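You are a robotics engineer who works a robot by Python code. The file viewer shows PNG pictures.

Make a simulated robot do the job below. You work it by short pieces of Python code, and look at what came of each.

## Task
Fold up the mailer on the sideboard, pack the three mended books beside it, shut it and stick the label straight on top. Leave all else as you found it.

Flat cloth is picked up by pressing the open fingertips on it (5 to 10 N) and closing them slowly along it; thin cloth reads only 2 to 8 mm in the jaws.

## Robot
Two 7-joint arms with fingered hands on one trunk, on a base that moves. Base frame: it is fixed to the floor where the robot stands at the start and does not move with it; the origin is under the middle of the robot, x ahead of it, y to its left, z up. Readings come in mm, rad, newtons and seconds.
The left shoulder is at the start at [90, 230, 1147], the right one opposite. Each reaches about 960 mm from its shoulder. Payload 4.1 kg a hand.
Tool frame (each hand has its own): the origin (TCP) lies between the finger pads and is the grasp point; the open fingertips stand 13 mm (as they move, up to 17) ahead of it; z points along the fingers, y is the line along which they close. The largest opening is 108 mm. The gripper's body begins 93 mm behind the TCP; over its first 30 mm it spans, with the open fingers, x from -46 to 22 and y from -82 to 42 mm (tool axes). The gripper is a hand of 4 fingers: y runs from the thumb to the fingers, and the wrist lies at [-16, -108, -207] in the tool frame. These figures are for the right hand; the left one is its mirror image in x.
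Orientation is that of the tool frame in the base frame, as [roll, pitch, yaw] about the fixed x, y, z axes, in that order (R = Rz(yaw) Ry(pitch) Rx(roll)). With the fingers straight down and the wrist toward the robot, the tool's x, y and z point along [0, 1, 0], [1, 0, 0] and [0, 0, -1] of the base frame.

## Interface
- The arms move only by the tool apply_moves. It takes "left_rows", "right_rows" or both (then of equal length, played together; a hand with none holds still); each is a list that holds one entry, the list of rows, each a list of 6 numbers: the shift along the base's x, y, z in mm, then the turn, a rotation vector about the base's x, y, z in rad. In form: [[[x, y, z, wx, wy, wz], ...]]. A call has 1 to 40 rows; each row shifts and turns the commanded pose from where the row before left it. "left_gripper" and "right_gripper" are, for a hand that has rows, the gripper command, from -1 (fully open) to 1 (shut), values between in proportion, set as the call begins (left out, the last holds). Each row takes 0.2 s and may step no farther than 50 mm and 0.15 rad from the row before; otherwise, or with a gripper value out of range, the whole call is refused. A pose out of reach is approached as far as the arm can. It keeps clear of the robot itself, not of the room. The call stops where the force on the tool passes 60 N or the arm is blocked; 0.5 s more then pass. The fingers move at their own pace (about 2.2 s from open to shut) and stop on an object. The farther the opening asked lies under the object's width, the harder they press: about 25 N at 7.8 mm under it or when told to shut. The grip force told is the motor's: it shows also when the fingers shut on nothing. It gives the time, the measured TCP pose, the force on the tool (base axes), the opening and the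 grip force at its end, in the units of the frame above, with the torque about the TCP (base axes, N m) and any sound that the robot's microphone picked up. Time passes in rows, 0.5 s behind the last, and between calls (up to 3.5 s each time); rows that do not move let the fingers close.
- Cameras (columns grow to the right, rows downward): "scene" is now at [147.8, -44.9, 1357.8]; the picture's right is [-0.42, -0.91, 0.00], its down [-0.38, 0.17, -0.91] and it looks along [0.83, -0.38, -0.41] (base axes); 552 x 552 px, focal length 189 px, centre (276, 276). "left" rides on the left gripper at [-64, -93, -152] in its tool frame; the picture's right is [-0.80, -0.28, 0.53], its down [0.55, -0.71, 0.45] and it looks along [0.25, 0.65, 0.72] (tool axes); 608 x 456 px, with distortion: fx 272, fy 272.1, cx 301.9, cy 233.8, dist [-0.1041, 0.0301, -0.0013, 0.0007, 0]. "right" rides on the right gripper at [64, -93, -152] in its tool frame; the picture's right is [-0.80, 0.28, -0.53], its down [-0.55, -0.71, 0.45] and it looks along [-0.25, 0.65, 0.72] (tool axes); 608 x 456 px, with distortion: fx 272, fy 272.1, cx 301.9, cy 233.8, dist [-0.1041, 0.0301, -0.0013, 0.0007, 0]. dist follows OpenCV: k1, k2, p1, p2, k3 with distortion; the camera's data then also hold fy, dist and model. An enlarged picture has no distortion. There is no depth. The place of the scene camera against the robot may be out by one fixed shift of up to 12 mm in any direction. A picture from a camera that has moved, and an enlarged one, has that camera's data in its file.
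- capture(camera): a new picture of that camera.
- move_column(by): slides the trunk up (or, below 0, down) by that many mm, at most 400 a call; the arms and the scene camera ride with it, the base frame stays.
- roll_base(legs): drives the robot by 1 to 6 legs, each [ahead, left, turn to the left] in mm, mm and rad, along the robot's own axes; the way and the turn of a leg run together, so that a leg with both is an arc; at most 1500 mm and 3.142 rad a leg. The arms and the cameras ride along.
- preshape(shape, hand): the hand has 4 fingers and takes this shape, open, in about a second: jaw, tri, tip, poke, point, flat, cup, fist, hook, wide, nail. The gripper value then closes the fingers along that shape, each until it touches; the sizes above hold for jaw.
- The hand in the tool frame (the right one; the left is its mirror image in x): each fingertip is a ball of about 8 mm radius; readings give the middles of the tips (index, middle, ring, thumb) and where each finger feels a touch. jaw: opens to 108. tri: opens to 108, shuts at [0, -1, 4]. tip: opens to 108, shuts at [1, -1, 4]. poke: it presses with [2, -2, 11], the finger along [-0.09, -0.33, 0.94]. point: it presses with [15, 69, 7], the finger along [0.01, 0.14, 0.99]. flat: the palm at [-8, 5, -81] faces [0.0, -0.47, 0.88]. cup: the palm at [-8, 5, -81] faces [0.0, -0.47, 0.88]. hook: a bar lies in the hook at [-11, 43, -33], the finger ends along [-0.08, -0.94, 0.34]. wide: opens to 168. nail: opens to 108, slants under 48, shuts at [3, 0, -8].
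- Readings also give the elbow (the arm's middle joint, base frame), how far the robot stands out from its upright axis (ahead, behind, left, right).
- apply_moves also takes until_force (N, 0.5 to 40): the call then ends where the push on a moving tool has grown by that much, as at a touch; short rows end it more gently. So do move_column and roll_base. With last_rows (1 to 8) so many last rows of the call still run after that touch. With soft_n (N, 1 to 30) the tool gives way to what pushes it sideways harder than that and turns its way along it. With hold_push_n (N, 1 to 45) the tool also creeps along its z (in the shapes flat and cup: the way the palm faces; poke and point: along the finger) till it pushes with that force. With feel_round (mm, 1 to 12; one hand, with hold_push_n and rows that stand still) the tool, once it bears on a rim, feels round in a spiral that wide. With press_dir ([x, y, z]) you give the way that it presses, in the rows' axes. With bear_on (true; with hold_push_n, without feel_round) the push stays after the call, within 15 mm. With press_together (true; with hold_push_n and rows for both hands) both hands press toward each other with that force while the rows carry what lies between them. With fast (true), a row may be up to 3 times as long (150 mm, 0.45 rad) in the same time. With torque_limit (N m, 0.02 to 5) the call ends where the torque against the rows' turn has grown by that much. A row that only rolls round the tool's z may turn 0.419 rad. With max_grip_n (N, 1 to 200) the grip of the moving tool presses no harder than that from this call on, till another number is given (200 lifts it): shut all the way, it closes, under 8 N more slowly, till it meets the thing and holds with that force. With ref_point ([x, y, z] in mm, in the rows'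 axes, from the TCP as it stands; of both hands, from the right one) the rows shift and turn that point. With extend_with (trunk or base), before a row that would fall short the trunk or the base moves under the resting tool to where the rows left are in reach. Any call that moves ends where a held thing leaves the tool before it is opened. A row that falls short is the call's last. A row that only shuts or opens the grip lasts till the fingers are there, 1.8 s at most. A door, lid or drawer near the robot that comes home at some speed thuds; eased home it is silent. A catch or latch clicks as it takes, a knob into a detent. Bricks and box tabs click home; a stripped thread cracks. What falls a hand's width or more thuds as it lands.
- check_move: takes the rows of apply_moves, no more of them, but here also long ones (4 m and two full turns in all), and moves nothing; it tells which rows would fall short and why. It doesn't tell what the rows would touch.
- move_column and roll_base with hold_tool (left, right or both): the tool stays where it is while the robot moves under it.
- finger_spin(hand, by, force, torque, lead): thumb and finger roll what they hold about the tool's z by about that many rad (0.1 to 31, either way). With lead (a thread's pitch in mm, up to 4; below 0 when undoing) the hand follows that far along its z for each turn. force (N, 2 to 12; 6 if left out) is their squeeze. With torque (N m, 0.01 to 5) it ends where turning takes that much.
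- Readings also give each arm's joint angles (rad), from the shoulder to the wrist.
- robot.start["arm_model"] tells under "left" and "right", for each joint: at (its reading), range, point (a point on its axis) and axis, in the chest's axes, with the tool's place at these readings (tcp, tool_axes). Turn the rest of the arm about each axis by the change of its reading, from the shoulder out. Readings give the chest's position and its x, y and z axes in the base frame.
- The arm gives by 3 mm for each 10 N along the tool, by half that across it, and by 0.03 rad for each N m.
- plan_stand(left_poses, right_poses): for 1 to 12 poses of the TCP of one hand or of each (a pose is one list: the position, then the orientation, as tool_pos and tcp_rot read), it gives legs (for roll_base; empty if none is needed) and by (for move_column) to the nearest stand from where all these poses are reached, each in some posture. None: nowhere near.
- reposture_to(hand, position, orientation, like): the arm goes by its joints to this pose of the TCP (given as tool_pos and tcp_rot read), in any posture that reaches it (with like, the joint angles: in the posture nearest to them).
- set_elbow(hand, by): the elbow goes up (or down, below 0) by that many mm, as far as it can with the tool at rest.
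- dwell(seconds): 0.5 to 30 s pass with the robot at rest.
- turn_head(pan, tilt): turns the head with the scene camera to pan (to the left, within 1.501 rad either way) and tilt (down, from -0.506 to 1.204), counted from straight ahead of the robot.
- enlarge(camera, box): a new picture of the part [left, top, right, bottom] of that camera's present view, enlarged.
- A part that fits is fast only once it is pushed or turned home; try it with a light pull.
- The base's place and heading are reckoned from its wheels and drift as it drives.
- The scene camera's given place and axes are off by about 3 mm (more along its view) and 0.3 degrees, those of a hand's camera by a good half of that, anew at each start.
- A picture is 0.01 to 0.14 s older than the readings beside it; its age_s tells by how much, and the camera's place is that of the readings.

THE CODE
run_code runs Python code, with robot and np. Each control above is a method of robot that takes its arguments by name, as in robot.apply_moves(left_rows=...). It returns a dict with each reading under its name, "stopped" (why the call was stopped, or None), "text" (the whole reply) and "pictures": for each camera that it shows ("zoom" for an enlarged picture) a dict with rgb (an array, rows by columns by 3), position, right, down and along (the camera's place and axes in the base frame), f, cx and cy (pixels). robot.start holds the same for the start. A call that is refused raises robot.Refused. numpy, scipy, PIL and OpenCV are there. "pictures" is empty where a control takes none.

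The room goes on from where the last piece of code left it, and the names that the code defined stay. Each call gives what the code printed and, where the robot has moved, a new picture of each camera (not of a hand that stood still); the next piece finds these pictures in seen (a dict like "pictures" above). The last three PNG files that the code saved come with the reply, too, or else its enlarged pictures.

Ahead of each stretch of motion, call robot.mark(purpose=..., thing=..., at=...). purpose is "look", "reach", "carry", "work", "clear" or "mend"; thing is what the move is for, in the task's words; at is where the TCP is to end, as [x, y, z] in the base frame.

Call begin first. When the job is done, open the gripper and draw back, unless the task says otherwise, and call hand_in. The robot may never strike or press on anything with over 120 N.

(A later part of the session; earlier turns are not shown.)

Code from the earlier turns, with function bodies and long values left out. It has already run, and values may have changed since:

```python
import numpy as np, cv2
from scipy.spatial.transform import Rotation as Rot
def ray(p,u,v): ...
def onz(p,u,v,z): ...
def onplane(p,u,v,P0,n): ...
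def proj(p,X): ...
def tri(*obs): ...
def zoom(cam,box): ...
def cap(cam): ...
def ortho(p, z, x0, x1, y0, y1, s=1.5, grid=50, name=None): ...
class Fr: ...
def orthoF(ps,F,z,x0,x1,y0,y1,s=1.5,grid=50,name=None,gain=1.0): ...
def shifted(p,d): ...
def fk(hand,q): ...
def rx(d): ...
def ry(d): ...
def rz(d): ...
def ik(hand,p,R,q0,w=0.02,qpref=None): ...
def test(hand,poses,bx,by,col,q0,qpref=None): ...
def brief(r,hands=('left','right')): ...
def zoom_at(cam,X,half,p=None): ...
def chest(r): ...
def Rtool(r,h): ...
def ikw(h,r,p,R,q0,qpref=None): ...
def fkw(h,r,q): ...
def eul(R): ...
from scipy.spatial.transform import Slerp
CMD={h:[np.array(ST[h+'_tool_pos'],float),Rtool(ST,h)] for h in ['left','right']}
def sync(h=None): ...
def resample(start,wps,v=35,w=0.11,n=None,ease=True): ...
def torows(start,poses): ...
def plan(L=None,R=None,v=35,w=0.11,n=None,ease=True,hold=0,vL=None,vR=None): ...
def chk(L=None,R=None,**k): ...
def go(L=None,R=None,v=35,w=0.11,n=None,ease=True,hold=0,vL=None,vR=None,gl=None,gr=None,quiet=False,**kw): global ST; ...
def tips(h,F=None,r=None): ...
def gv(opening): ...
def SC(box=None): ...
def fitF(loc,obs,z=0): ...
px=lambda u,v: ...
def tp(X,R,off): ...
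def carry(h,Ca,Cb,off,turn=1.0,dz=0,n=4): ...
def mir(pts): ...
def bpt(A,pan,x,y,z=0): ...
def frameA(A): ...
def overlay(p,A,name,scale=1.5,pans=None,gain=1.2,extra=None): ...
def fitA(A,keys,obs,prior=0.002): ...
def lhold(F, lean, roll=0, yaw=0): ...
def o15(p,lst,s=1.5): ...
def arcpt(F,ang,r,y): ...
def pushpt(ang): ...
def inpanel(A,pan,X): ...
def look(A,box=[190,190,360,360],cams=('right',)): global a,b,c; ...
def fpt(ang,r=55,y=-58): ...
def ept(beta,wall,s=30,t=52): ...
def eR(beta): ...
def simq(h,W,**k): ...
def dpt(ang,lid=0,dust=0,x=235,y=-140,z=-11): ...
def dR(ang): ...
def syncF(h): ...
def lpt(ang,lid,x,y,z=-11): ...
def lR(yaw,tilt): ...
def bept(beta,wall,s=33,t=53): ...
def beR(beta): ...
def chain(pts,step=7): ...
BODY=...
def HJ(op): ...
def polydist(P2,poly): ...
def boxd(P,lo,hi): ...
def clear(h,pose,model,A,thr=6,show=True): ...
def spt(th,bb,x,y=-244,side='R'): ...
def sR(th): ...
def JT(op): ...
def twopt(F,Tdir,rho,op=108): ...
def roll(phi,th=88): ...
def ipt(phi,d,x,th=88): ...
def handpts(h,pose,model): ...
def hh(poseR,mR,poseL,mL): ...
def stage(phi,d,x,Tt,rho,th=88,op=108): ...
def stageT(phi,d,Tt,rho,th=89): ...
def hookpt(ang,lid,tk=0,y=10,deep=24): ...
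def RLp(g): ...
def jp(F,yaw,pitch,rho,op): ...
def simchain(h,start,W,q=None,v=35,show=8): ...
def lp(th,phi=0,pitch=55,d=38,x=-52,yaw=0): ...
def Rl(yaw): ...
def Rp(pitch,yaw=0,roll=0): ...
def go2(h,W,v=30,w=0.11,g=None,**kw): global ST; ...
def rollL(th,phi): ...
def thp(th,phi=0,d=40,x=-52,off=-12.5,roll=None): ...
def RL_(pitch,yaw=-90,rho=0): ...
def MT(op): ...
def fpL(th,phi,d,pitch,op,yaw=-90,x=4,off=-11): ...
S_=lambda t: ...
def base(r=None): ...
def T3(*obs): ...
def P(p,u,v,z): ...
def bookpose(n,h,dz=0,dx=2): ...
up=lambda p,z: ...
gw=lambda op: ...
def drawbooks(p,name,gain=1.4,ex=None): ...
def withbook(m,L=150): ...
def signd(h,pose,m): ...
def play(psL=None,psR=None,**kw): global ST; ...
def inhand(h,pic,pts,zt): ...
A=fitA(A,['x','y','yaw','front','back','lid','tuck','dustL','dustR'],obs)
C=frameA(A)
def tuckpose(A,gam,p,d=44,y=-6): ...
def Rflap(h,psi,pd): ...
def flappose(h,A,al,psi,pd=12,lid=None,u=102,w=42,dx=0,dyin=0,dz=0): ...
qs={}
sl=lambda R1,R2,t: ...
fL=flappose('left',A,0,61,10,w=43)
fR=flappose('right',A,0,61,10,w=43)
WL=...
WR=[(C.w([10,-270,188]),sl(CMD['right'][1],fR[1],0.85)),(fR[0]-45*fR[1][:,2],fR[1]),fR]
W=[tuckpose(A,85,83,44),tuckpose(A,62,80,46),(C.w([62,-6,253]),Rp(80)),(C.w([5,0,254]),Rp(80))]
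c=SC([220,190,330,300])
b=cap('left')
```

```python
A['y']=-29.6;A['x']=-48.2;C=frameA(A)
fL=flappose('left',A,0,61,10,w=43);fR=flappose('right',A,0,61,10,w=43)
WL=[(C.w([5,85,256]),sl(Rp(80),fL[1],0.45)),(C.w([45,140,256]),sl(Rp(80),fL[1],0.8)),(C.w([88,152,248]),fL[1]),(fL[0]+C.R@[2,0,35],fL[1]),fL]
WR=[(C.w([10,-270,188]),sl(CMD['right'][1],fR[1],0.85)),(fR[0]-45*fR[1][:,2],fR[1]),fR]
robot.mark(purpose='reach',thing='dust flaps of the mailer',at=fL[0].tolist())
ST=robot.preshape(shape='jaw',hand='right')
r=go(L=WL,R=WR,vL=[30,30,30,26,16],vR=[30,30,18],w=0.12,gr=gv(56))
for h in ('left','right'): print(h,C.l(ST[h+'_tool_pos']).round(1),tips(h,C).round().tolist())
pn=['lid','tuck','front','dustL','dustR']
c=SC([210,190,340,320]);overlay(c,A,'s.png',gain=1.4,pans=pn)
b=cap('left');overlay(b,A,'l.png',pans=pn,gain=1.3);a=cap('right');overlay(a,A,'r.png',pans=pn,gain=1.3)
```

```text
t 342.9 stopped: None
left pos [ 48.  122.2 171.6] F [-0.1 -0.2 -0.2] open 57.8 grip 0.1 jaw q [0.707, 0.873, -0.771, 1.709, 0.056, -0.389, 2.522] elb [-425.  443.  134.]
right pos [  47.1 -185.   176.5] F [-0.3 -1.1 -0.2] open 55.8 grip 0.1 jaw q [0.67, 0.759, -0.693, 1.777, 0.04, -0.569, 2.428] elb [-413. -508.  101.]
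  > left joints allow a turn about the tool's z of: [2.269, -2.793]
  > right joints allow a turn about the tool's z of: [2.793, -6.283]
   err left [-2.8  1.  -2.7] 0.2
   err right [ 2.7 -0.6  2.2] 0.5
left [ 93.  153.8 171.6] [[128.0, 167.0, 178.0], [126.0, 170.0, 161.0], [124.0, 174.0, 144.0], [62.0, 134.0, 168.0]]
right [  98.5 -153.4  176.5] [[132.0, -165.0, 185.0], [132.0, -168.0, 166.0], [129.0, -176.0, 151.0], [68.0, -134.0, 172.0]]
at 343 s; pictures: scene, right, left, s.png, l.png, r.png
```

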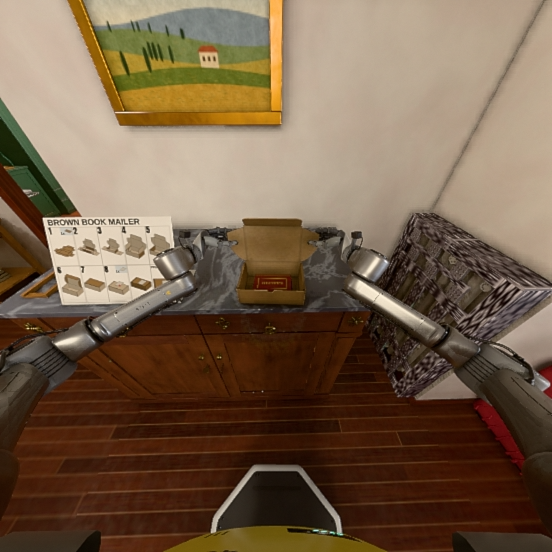

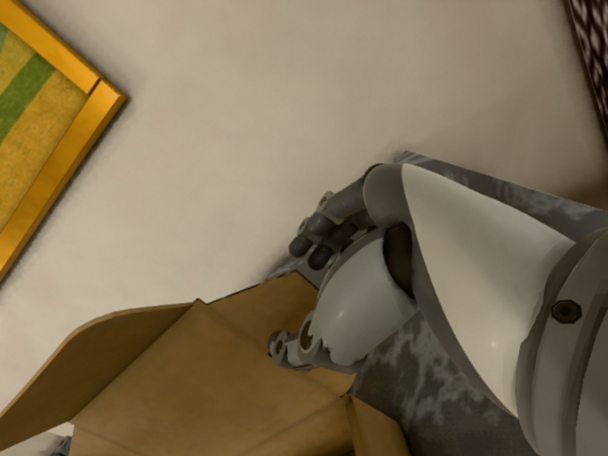

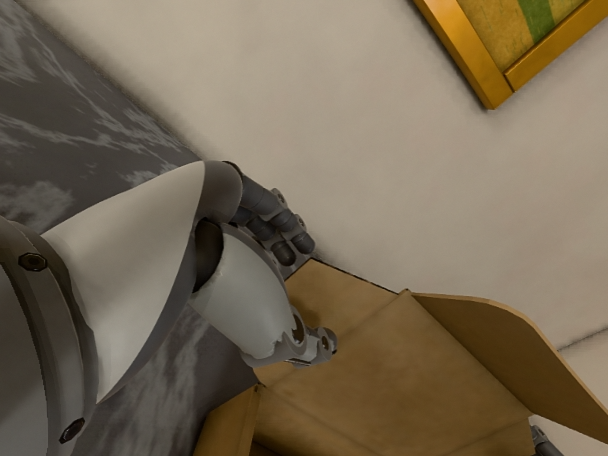

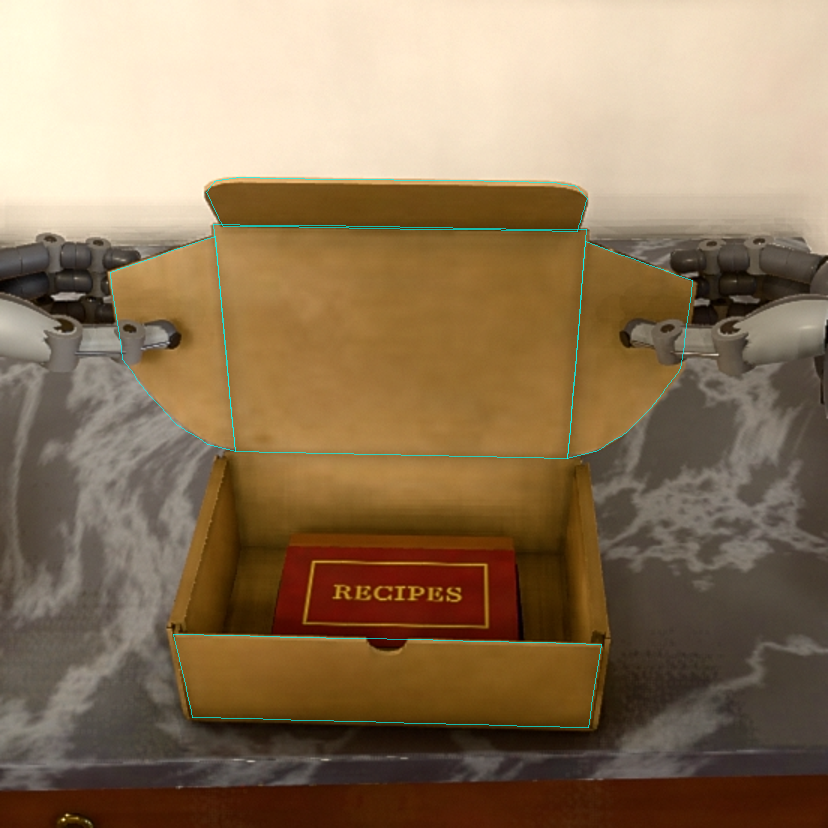

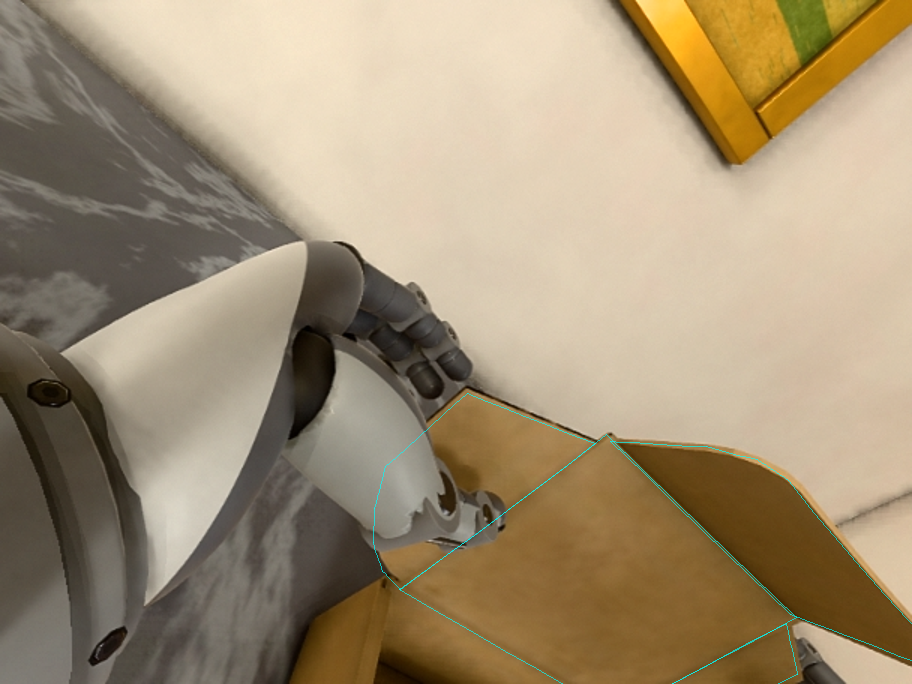

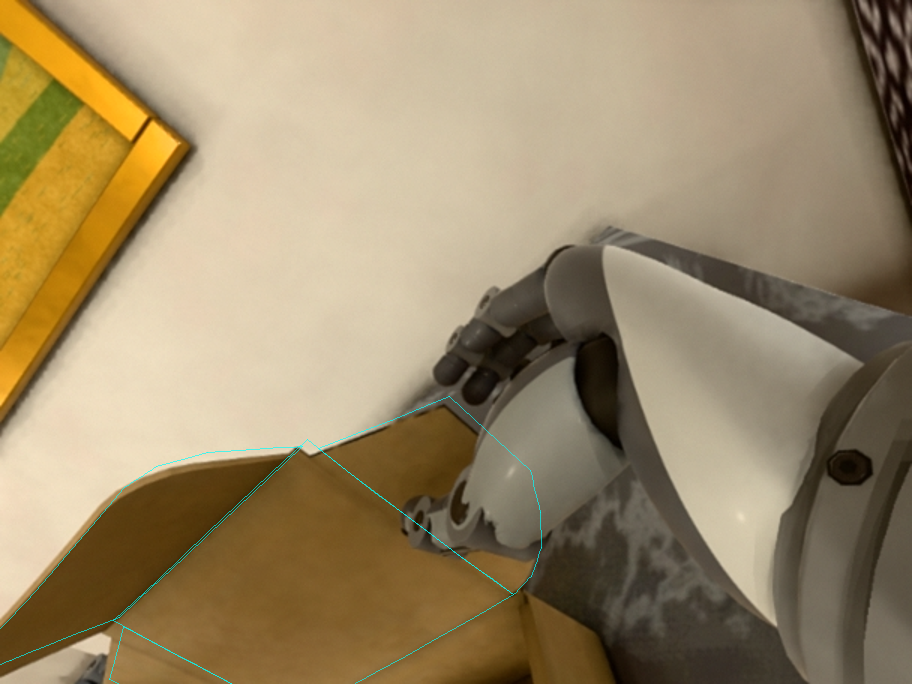

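```python
robot.mark(purpose='work',thing='dust flaps of the mailer',at=flappose('left',A,95,20,10,w=43)[0].tolist())
pL=flappose('left',A,3,61,10,w=43,dx=2,dz=1);pR=flappose('right',A,3,61,10,w=43,dx=0,dz=-1,dyin=0.5)
r=go(L=[pL],R=[pR],n=5,hold=4,gl=1,gr=1,max_grip_n=18)
for h in ('left','right'): print(h,C.l(ST[h+'_tool_pos']).round(1),tips(h,C).round().tolist())
def shots(A,box=[210,190,340,320],pn=['lid','tuck','front','dustL','dustR'],g=1.3):
    global a,b,c
    c=SC(box);overlay(c,A,'s.png',gain=1.4,pans=pn)
    b=cap('left');overlay(b,A,'l.png',pans=pn,gain=g);a=cap('right');overlay(a,A,'r.png',pans=pn,gain=g)
shots(A)
```

```text
t 347.2 stopped: None
left pos [ 50.2 122.1 175.8] F [-0.9 -0.4  0.6] open 1.6 grip 18.0 jaw q [0.714, 0.871, -0.773, 1.703, 0.063, -0.387, 2.52] elb [-422.  434.  133.]
right pos [  42.3 -184.4  175.4] F [-0.5  1.2  4.3] open 0.0 grip 18.0 jaw q [0.665, 0.763, -0.693, 1.785, 0.04, -0.567, 2.426] elb [-415. -512.  101.]
  > left_touch: [[-8.3, 0.1, 1.5], [8.7, -2.4, 1.3], [26.9, -1.4, -2.8], [-0.2, -5.0, 3.8]]
  > right_touch: [[7.2, -1.7, 2.5], [-9.8, -3.3, 0.9], [-27.3, -3.6, -2.5], [-0.5, -7.4, 5.1]]
  > left joints allow a turn about the tool's z of: [2.269, -2.793]
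  > right joints allow a turn about the tool's z of: [2.793, -6.283]
   err left [-0.3  0.9  0.3] 0.4
   err right [ 0.2 -0.5  1.9] 0.7
left [ 95.3 153.7 175.8] [[101.0, 152.0, 182.0], [99.0, 153.0, 167.0], [97.0, 161.0, 149.0], [86.0, 147.0, 177.0]]
right [  93.7 -152.9  175.4] [[98.0, -150.0, 181.0], [96.0, -152.0, 165.0], [93.0, -159.0, 149.0], [84.0, -144.0, 175.0]]
at 347 s; pictures: scene, right, left, s.png, l.png, r.png
```

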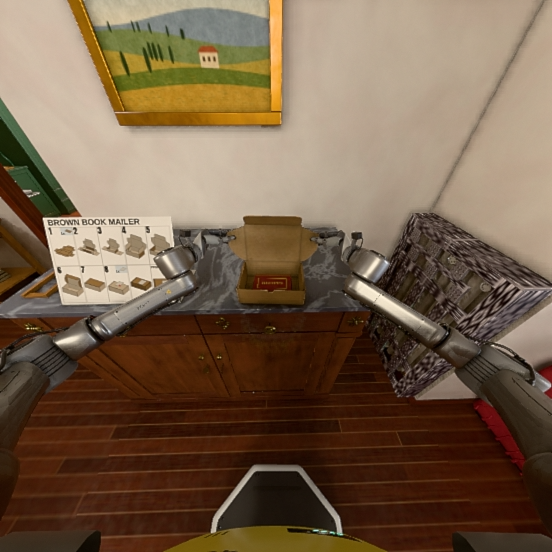

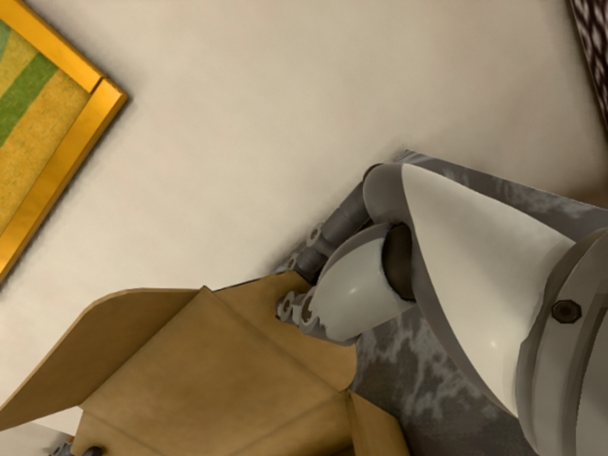

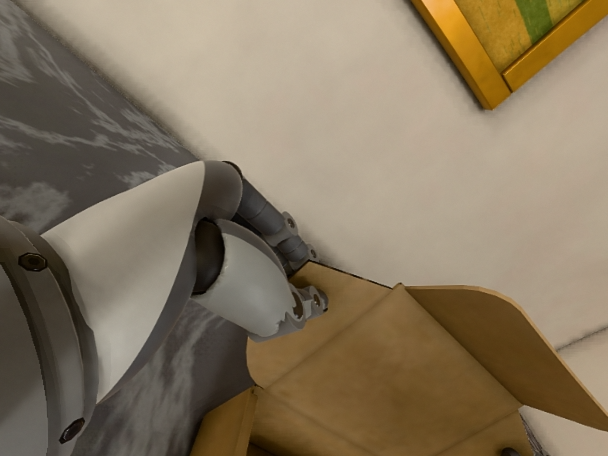

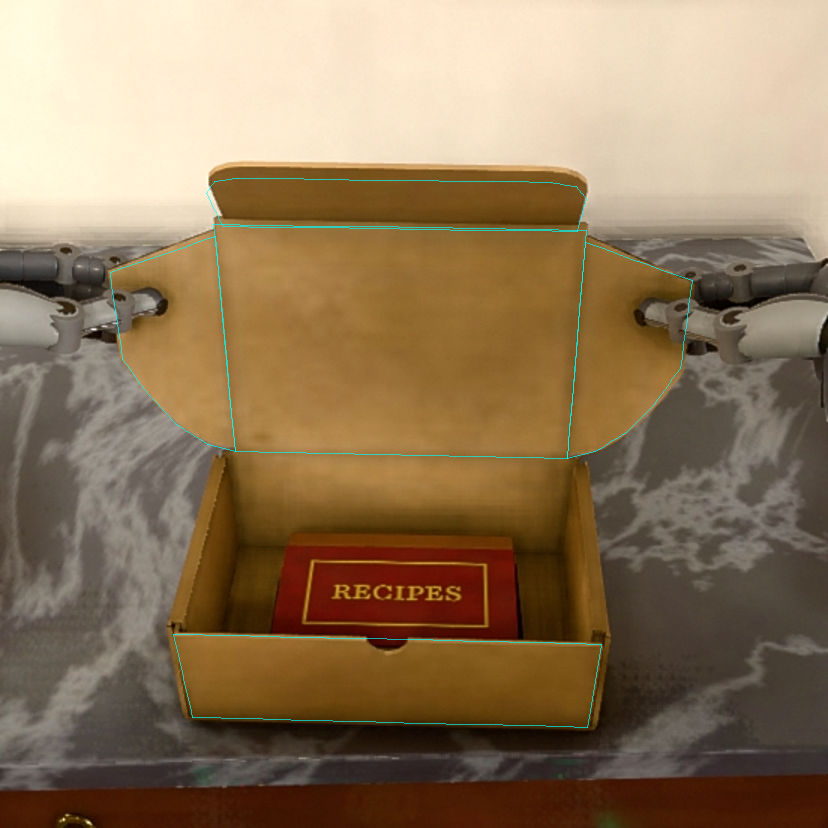

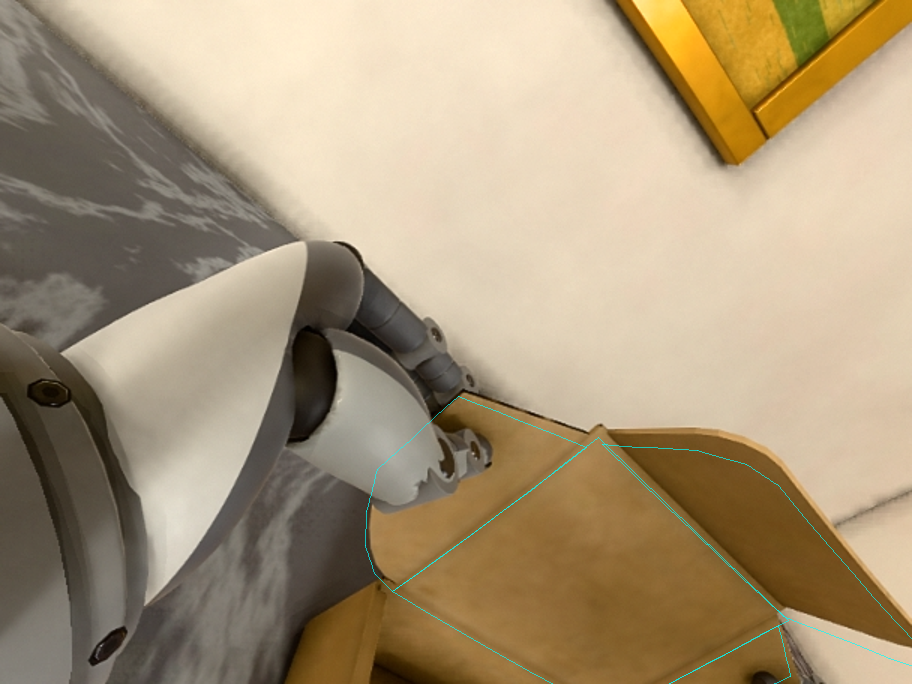

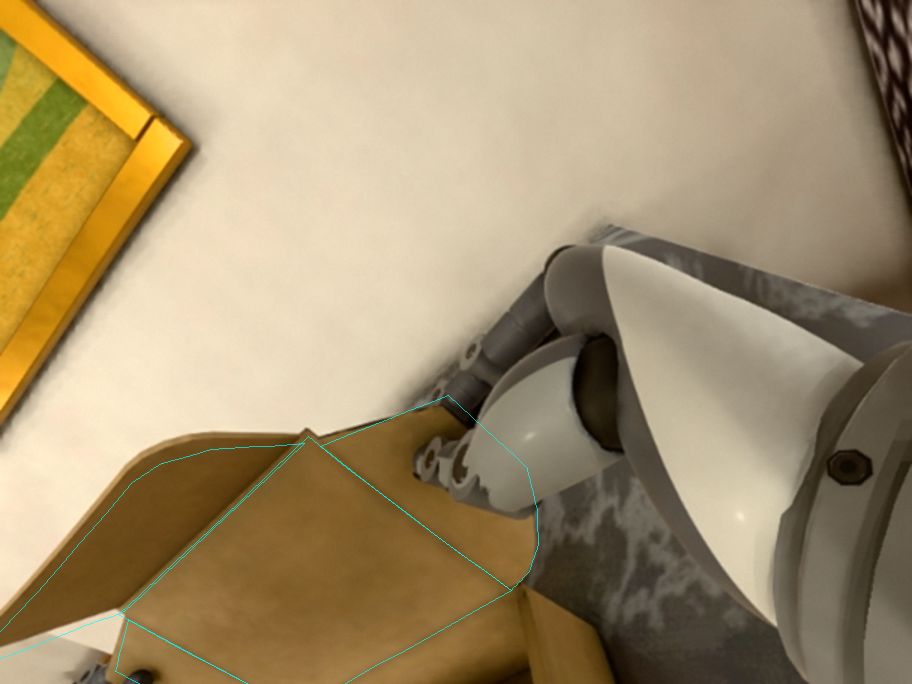

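```python
seq=((16,54),(30,44),(45,35),(62,28))
WL=[flappose('left',A,al,psi,10,lid=-3.5,w=43,dx=1,dz=0.3,dyin=0.5) for al,psi in seq]
WR=[flappose('right',A,al,psi,10,lid=-3.5,w=43,dx=0,dz=-0.3,dyin=1) for al,psi in seq]
r=go(L=WL,R=WR,v=7,w=0.07)
for h in ('left','right'): print(h,C.l(ST[h+'_tool_pos']).round(1),tips(h,C).round().tolist())
A2={**A,'dustL':60,'dustR':60,'lid':-3.5};shots(A2)
```

```text
t 349.7 stopped: None
left pos [ 13.7 101.7 178.7] F [ 0.6  3.2 -1.8] open 1.6 grip 17.9 jaw q [0.644, 0.536, -0.719, 1.89, -0.422, -1.25, 2.63] elb [-411.  342.   52.]
right pos [   8.2 -163.5  180.4] F [ 0.7 -3.1 -0.5] open 0.0 grip 18.2 jaw q [0.648, 0.4, -0.703, 1.864, -0.513, -1.351, 2.569] elb [-400. -392.   34.]
  > left_touch: [[-7.7, -1.4, 3.4], [9.5, -2.3, 3.7], [26.7, -2.8, -1.1], [-0.9, -5.3, 2.0]]
  > right_touch: [[4.2, -2.1, 4.4], [-9.5, -2.9, 2.2], [-27.8, -3.5, -0.3], [0.3, -6.5, 3.4]]
  > left joints allow a turn about the tool's z of: [4.538, -1.92]
  > right joints allow a turn about the tool's z of: [1.745, -4.538]
   err left [-1.3  3.4 -1.1] 0.2
   err right [-0.4 -4.   1.2] 0.4
left [ 59.1 132.5 178.7] [[65.0, 134.0, 186.0], [61.0, 134.0, 169.0], [56.0, 138.0, 151.0], [57.0, 123.0, 179.0]]
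right [  59.2 -132.7  180.4] [[64.0, -132.0, 184.0], [61.0, -134.0, 170.0], [55.0, -137.0, 154.0], [56.0, -121.0, 181.0]]
at 350 s; pictures: scene, right, left, s.png, l.png, r.png
```

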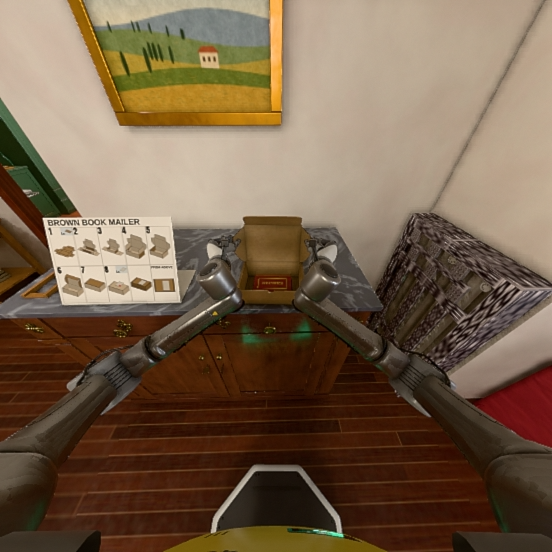

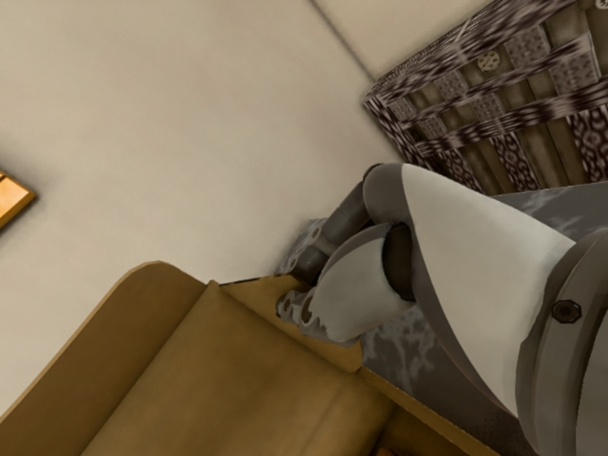

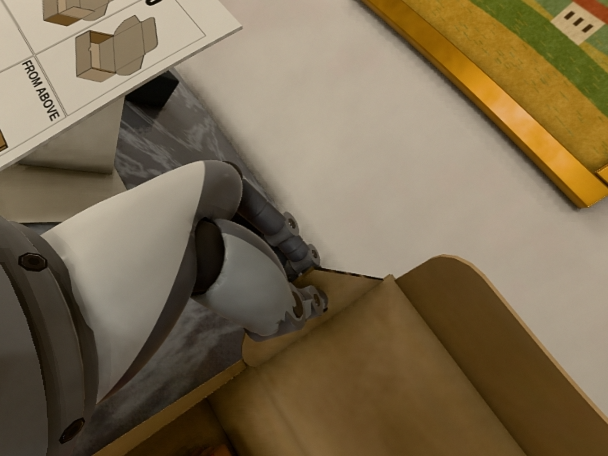

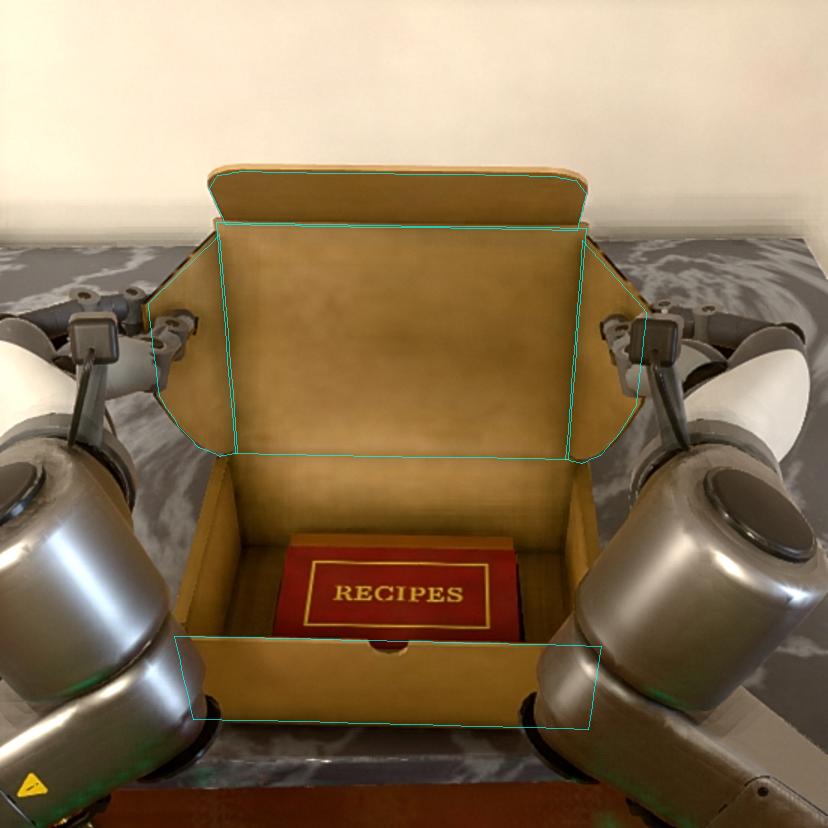

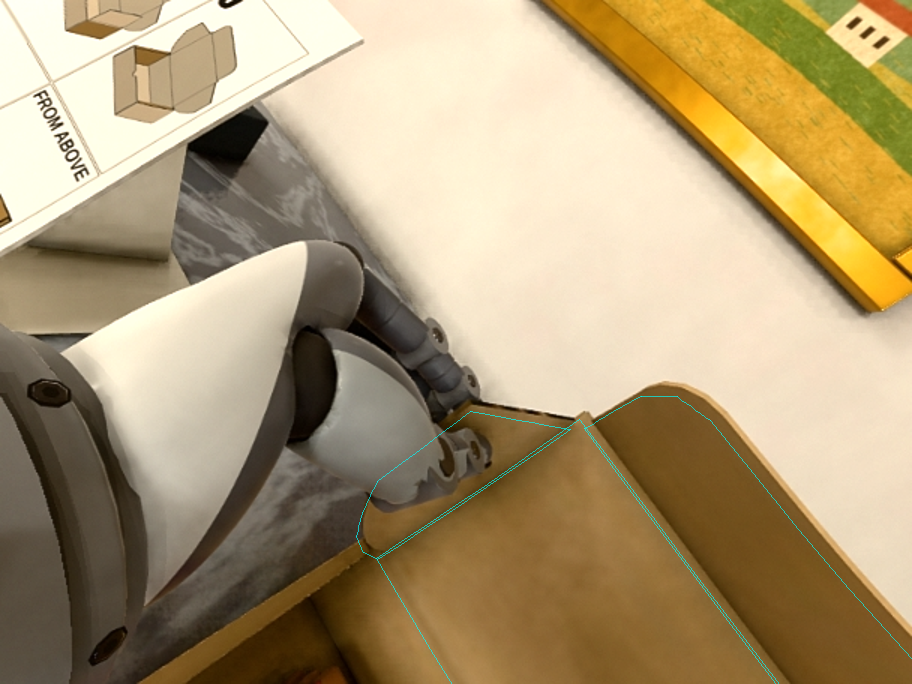

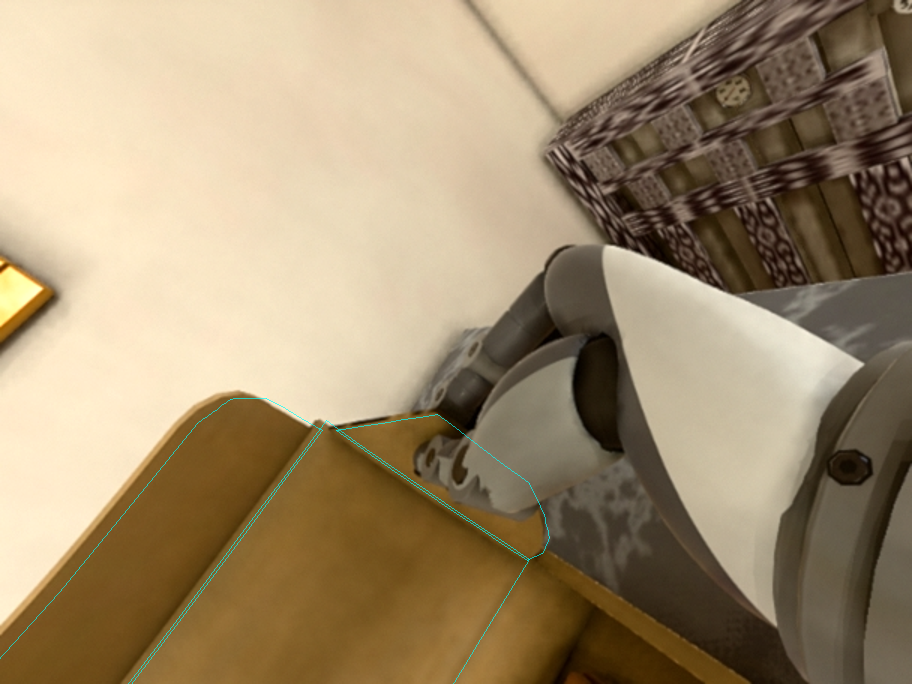

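```python
seq=((74,24),(86,22),(96,21))
WL=[flappose('left',A,al,psi,10,lid=-3.5,w=43,dx=1.5,dz=-1,dyin=3.5) for al,psi in seq]
WR=[flappose('right',A,al,psi,10,lid=-3.5,w=43,dx=0.5,dz=-1.8,dyin=4) for al,psi in seq]
t=chk(L=WL,R=WR,v=6,w=0.07)
if 'every row' in t:
    r=go(L=WL,R=WR,v=6,w=0.07,gl=1,gr=1,max_grip_n=9)
    for h in ('left','right'): print(h,C.l(ST[h+'_tool_pos']).round(1),tips(h,C).round().tolist())
    A2={**A,'dustL':95,'dustR':95,'lid':-3.5};shots(A2)
```

```text
6 rows; every row is in reach
left fingertips at the last pose, as now bent (base frame): [[703.0, -155.0, 1201.0], [700.0, -156.0, 1183.0], [693.0, -155.0, 1166.0], [700.0, -169.0, 1194.0]]
right fingertips at the last pose, as now bent (base frame): [[763.0, -352.0, 1197.0], [760.0, -354.0, 1183.0], [755.0, -358.0, 1166.0], [754.0, -342.0, 1194.0]]
t 351.4 stopped: None
left pos [  7.   75.3 178.6] F [-1.1  4.8  0. ] open 4.8 grip 9.4 jaw q [0.686, 0.415, -0.761, 1.834, -0.538, -1.429, 2.646] elb [-394.  292.   46.]
right pos [   4.  -135.8  179.7] F [ 0.  -7.2 -0.6] open 0.0 grip 8.6 jaw q [0.688, 0.272, -0.735, 1.773, -0.649, -1.492, 2.601] elb [-392. -337.   32.]
  > left_touch: [[-8.9, 1.5, 6.4], [6.3, 1.9, 10.8], -, [-0.5, -7.7, -3.3]]
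  > right_touch: [[9.5, -1.9, 6.5], [-7.2, -2.1, 9.2], -, [-0.1, -11.8, -6.9]]
  > left joints allow a turn about the tool's z of: [4.538, -1.745]
  > right joints allow a turn about the tool's z of: [1.396, -4.538]
   err left [-2.7  4.9 -0.6] 0.7
   err right [-0.4 -4.4  1.3] 0.8
left [ 53.  106.1 178.6] [[60.0, 110.0, 187.0], [57.0, 110.0, 169.0], [50.0, 111.0, 152.0], [51.0, 94.0, 179.0]]
right [  54.4 -105.1  179.7] [[60.0, -105.0, 186.0], [57.0, -108.0, 169.0], [50.0, -108.0, 153.0], [53.0, -90.0, 179.0]]
at 351 s; pictures: scene, right, left, s.png, l.png, r.png
```

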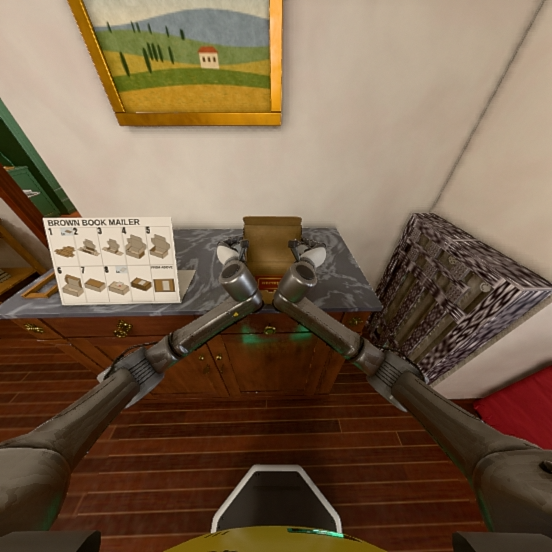

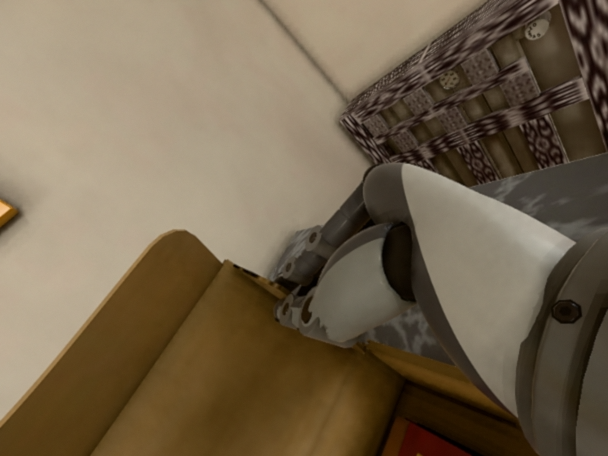

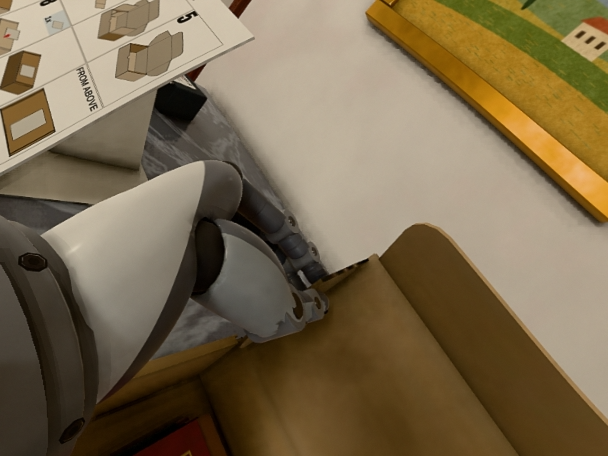

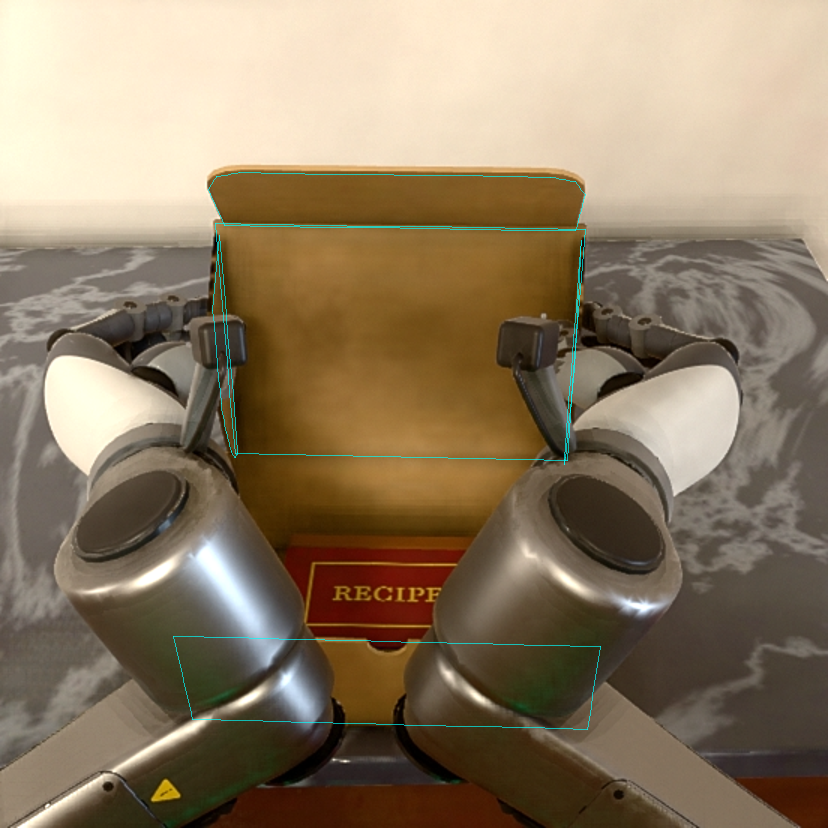

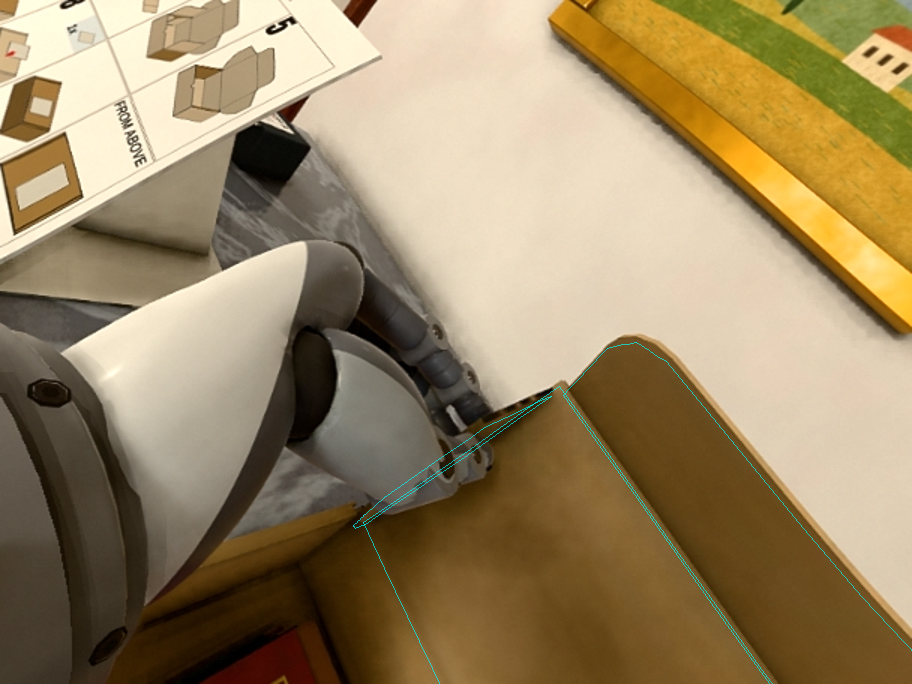

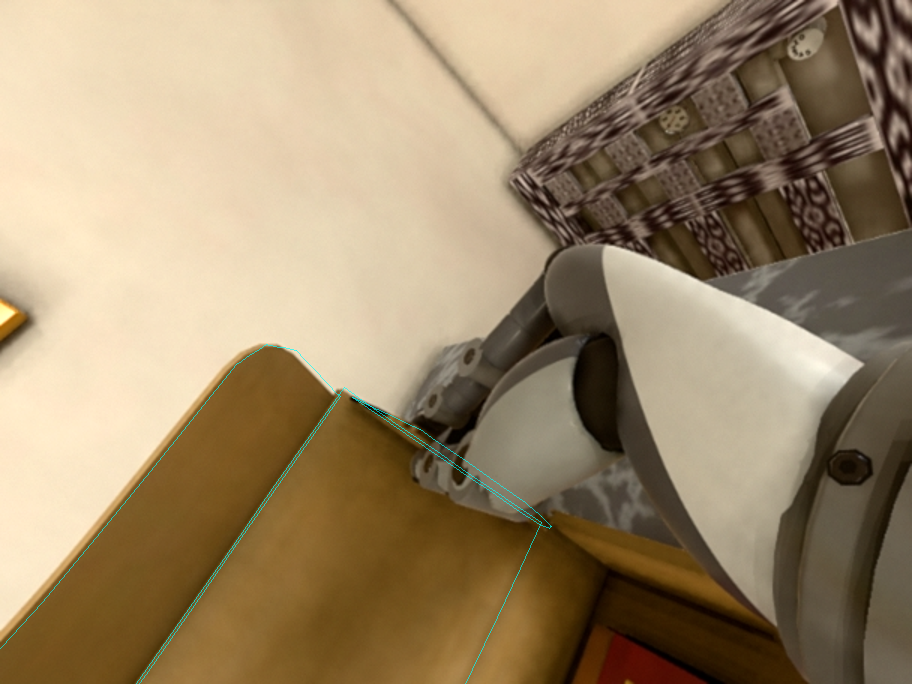

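```python
b=zoom('left',[170,230,400,400]);overlay(b,A2,'l.png',pans=[],gain=1.7)
a=zoom('right',[200,230,430,400]);overlay(a,A2,'r.png',pans=[],gain=1.7)
```

```text
at 351 s; pictures: l.png, r.png
```

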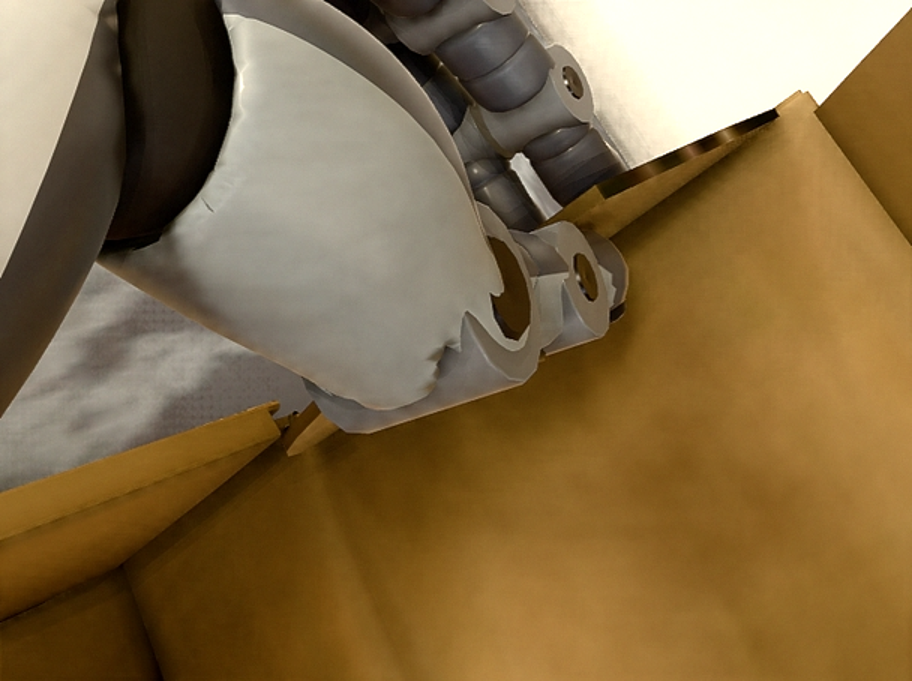

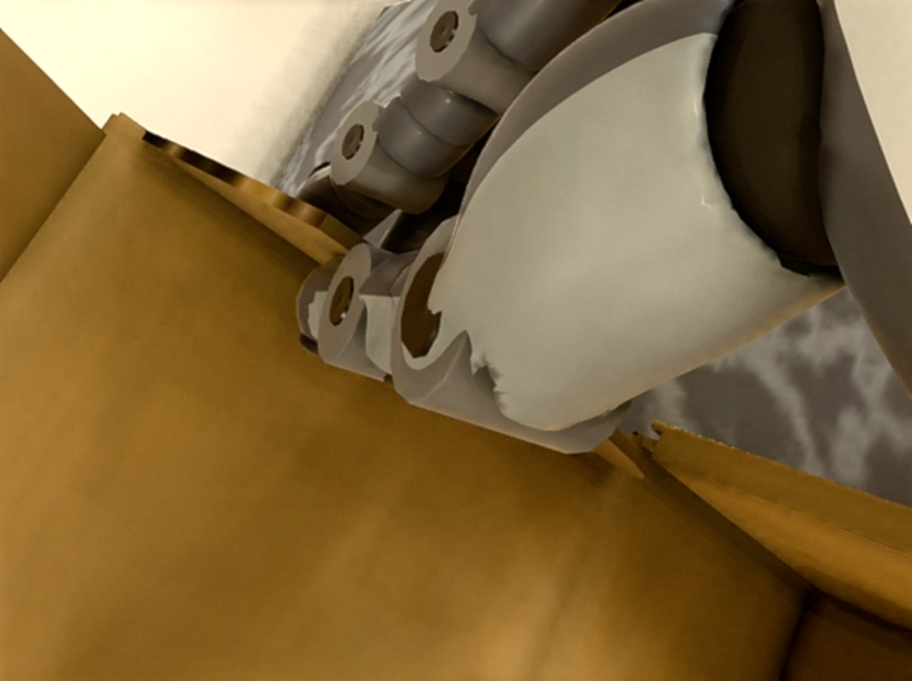

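```python
H0=np.array([83.0,0,72.0])
st0={h:(C.l(CMD[h][0]),CMD[h][1].copy()) for h in ('left','right')}
def tiltpose(h,ang,shrink):
    p,R=st0[h];off=C.R.T@R@np.array([0,-3,4]);v=p+off-H0
    r_=np.hypot(v[0],v[2]);v2=ry(-ang)@np.array([v[0]*(1-shrink/r_),v[1],v[2]*(1-shrink/r_)])
    return (C.w(H0+v2-off),R)
robot.mark(purpose='work',thing='lid of the mailer',at=tiltpose('left',49,1.5)[0].tolist())
angs=(4,10,17,25)
r=go(L=[tiltpose('left',t,1.5) for t in angs],R=[tiltpose('right',t,1.8) for t in angs],v=8)
for h in ('left','right'): print(h,C.l(ST[h+'_tool_pos']).round(1),tips(h,C).round().tolist())
A2={**A,'dustL':95,'dustR':95,'lid':21.5};shots(A2,pn=['lid','tuck','front','dustL','dustR','stripL','stripR'],g=1.6)
```

```text
t 353.3 stopped: None
left pos [-34.4  74.8 159.9] F [1.4 5.6 2.8] open 3.7 grip 8.7 jaw q [0.6, 0.419, -0.796, 1.929, -0.613, -1.464, 2.656] elb [-425.  299.   22.]
right pos [ -38.8 -135.3  158.9] F [-1.3 -6.3  5.1] open 0.0 grip 8.9 jaw q [0.6, 0.278, -0.785, 1.866, -0.723, -1.527, 2.615] elb [-418. -348.    8.]
  > left_touch: [[-9.1, 2.4, 6.1], [5.4, 2.9, 12.3], -, [-0.6, -6.7, -3.9]]
  > right_touch: [[8.8, -0.8, 5.6], [-7.1, -1.8, 8.1], -, [0.3, -11.1, -6.0]]
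  > left joints allow a turn about the tool's z of: [6.283, -1.571]
  > right joints allow a turn about the tool's z of: [1.396, -5.585]
   err left [-2.3  3.5  2.3] 0.8
   err right [-2.1 -4.7  2.7] 0.9
left [ 11.6 104.7 159.9] [[19.0, 109.0, 168.0], [16.0, 109.0, 149.0], [8.0, 109.0, 133.0], [10.0, 94.0, 161.0]]
right [  11.6 -105.4  158.9] [[18.0, -106.0, 167.0], [14.0, -108.0, 148.0], [8.0, -108.0, 132.0], [10.0, -91.0, 158.0]]
at 353 s; pictures: scene, right, left, s.png, l.png, r.png
```

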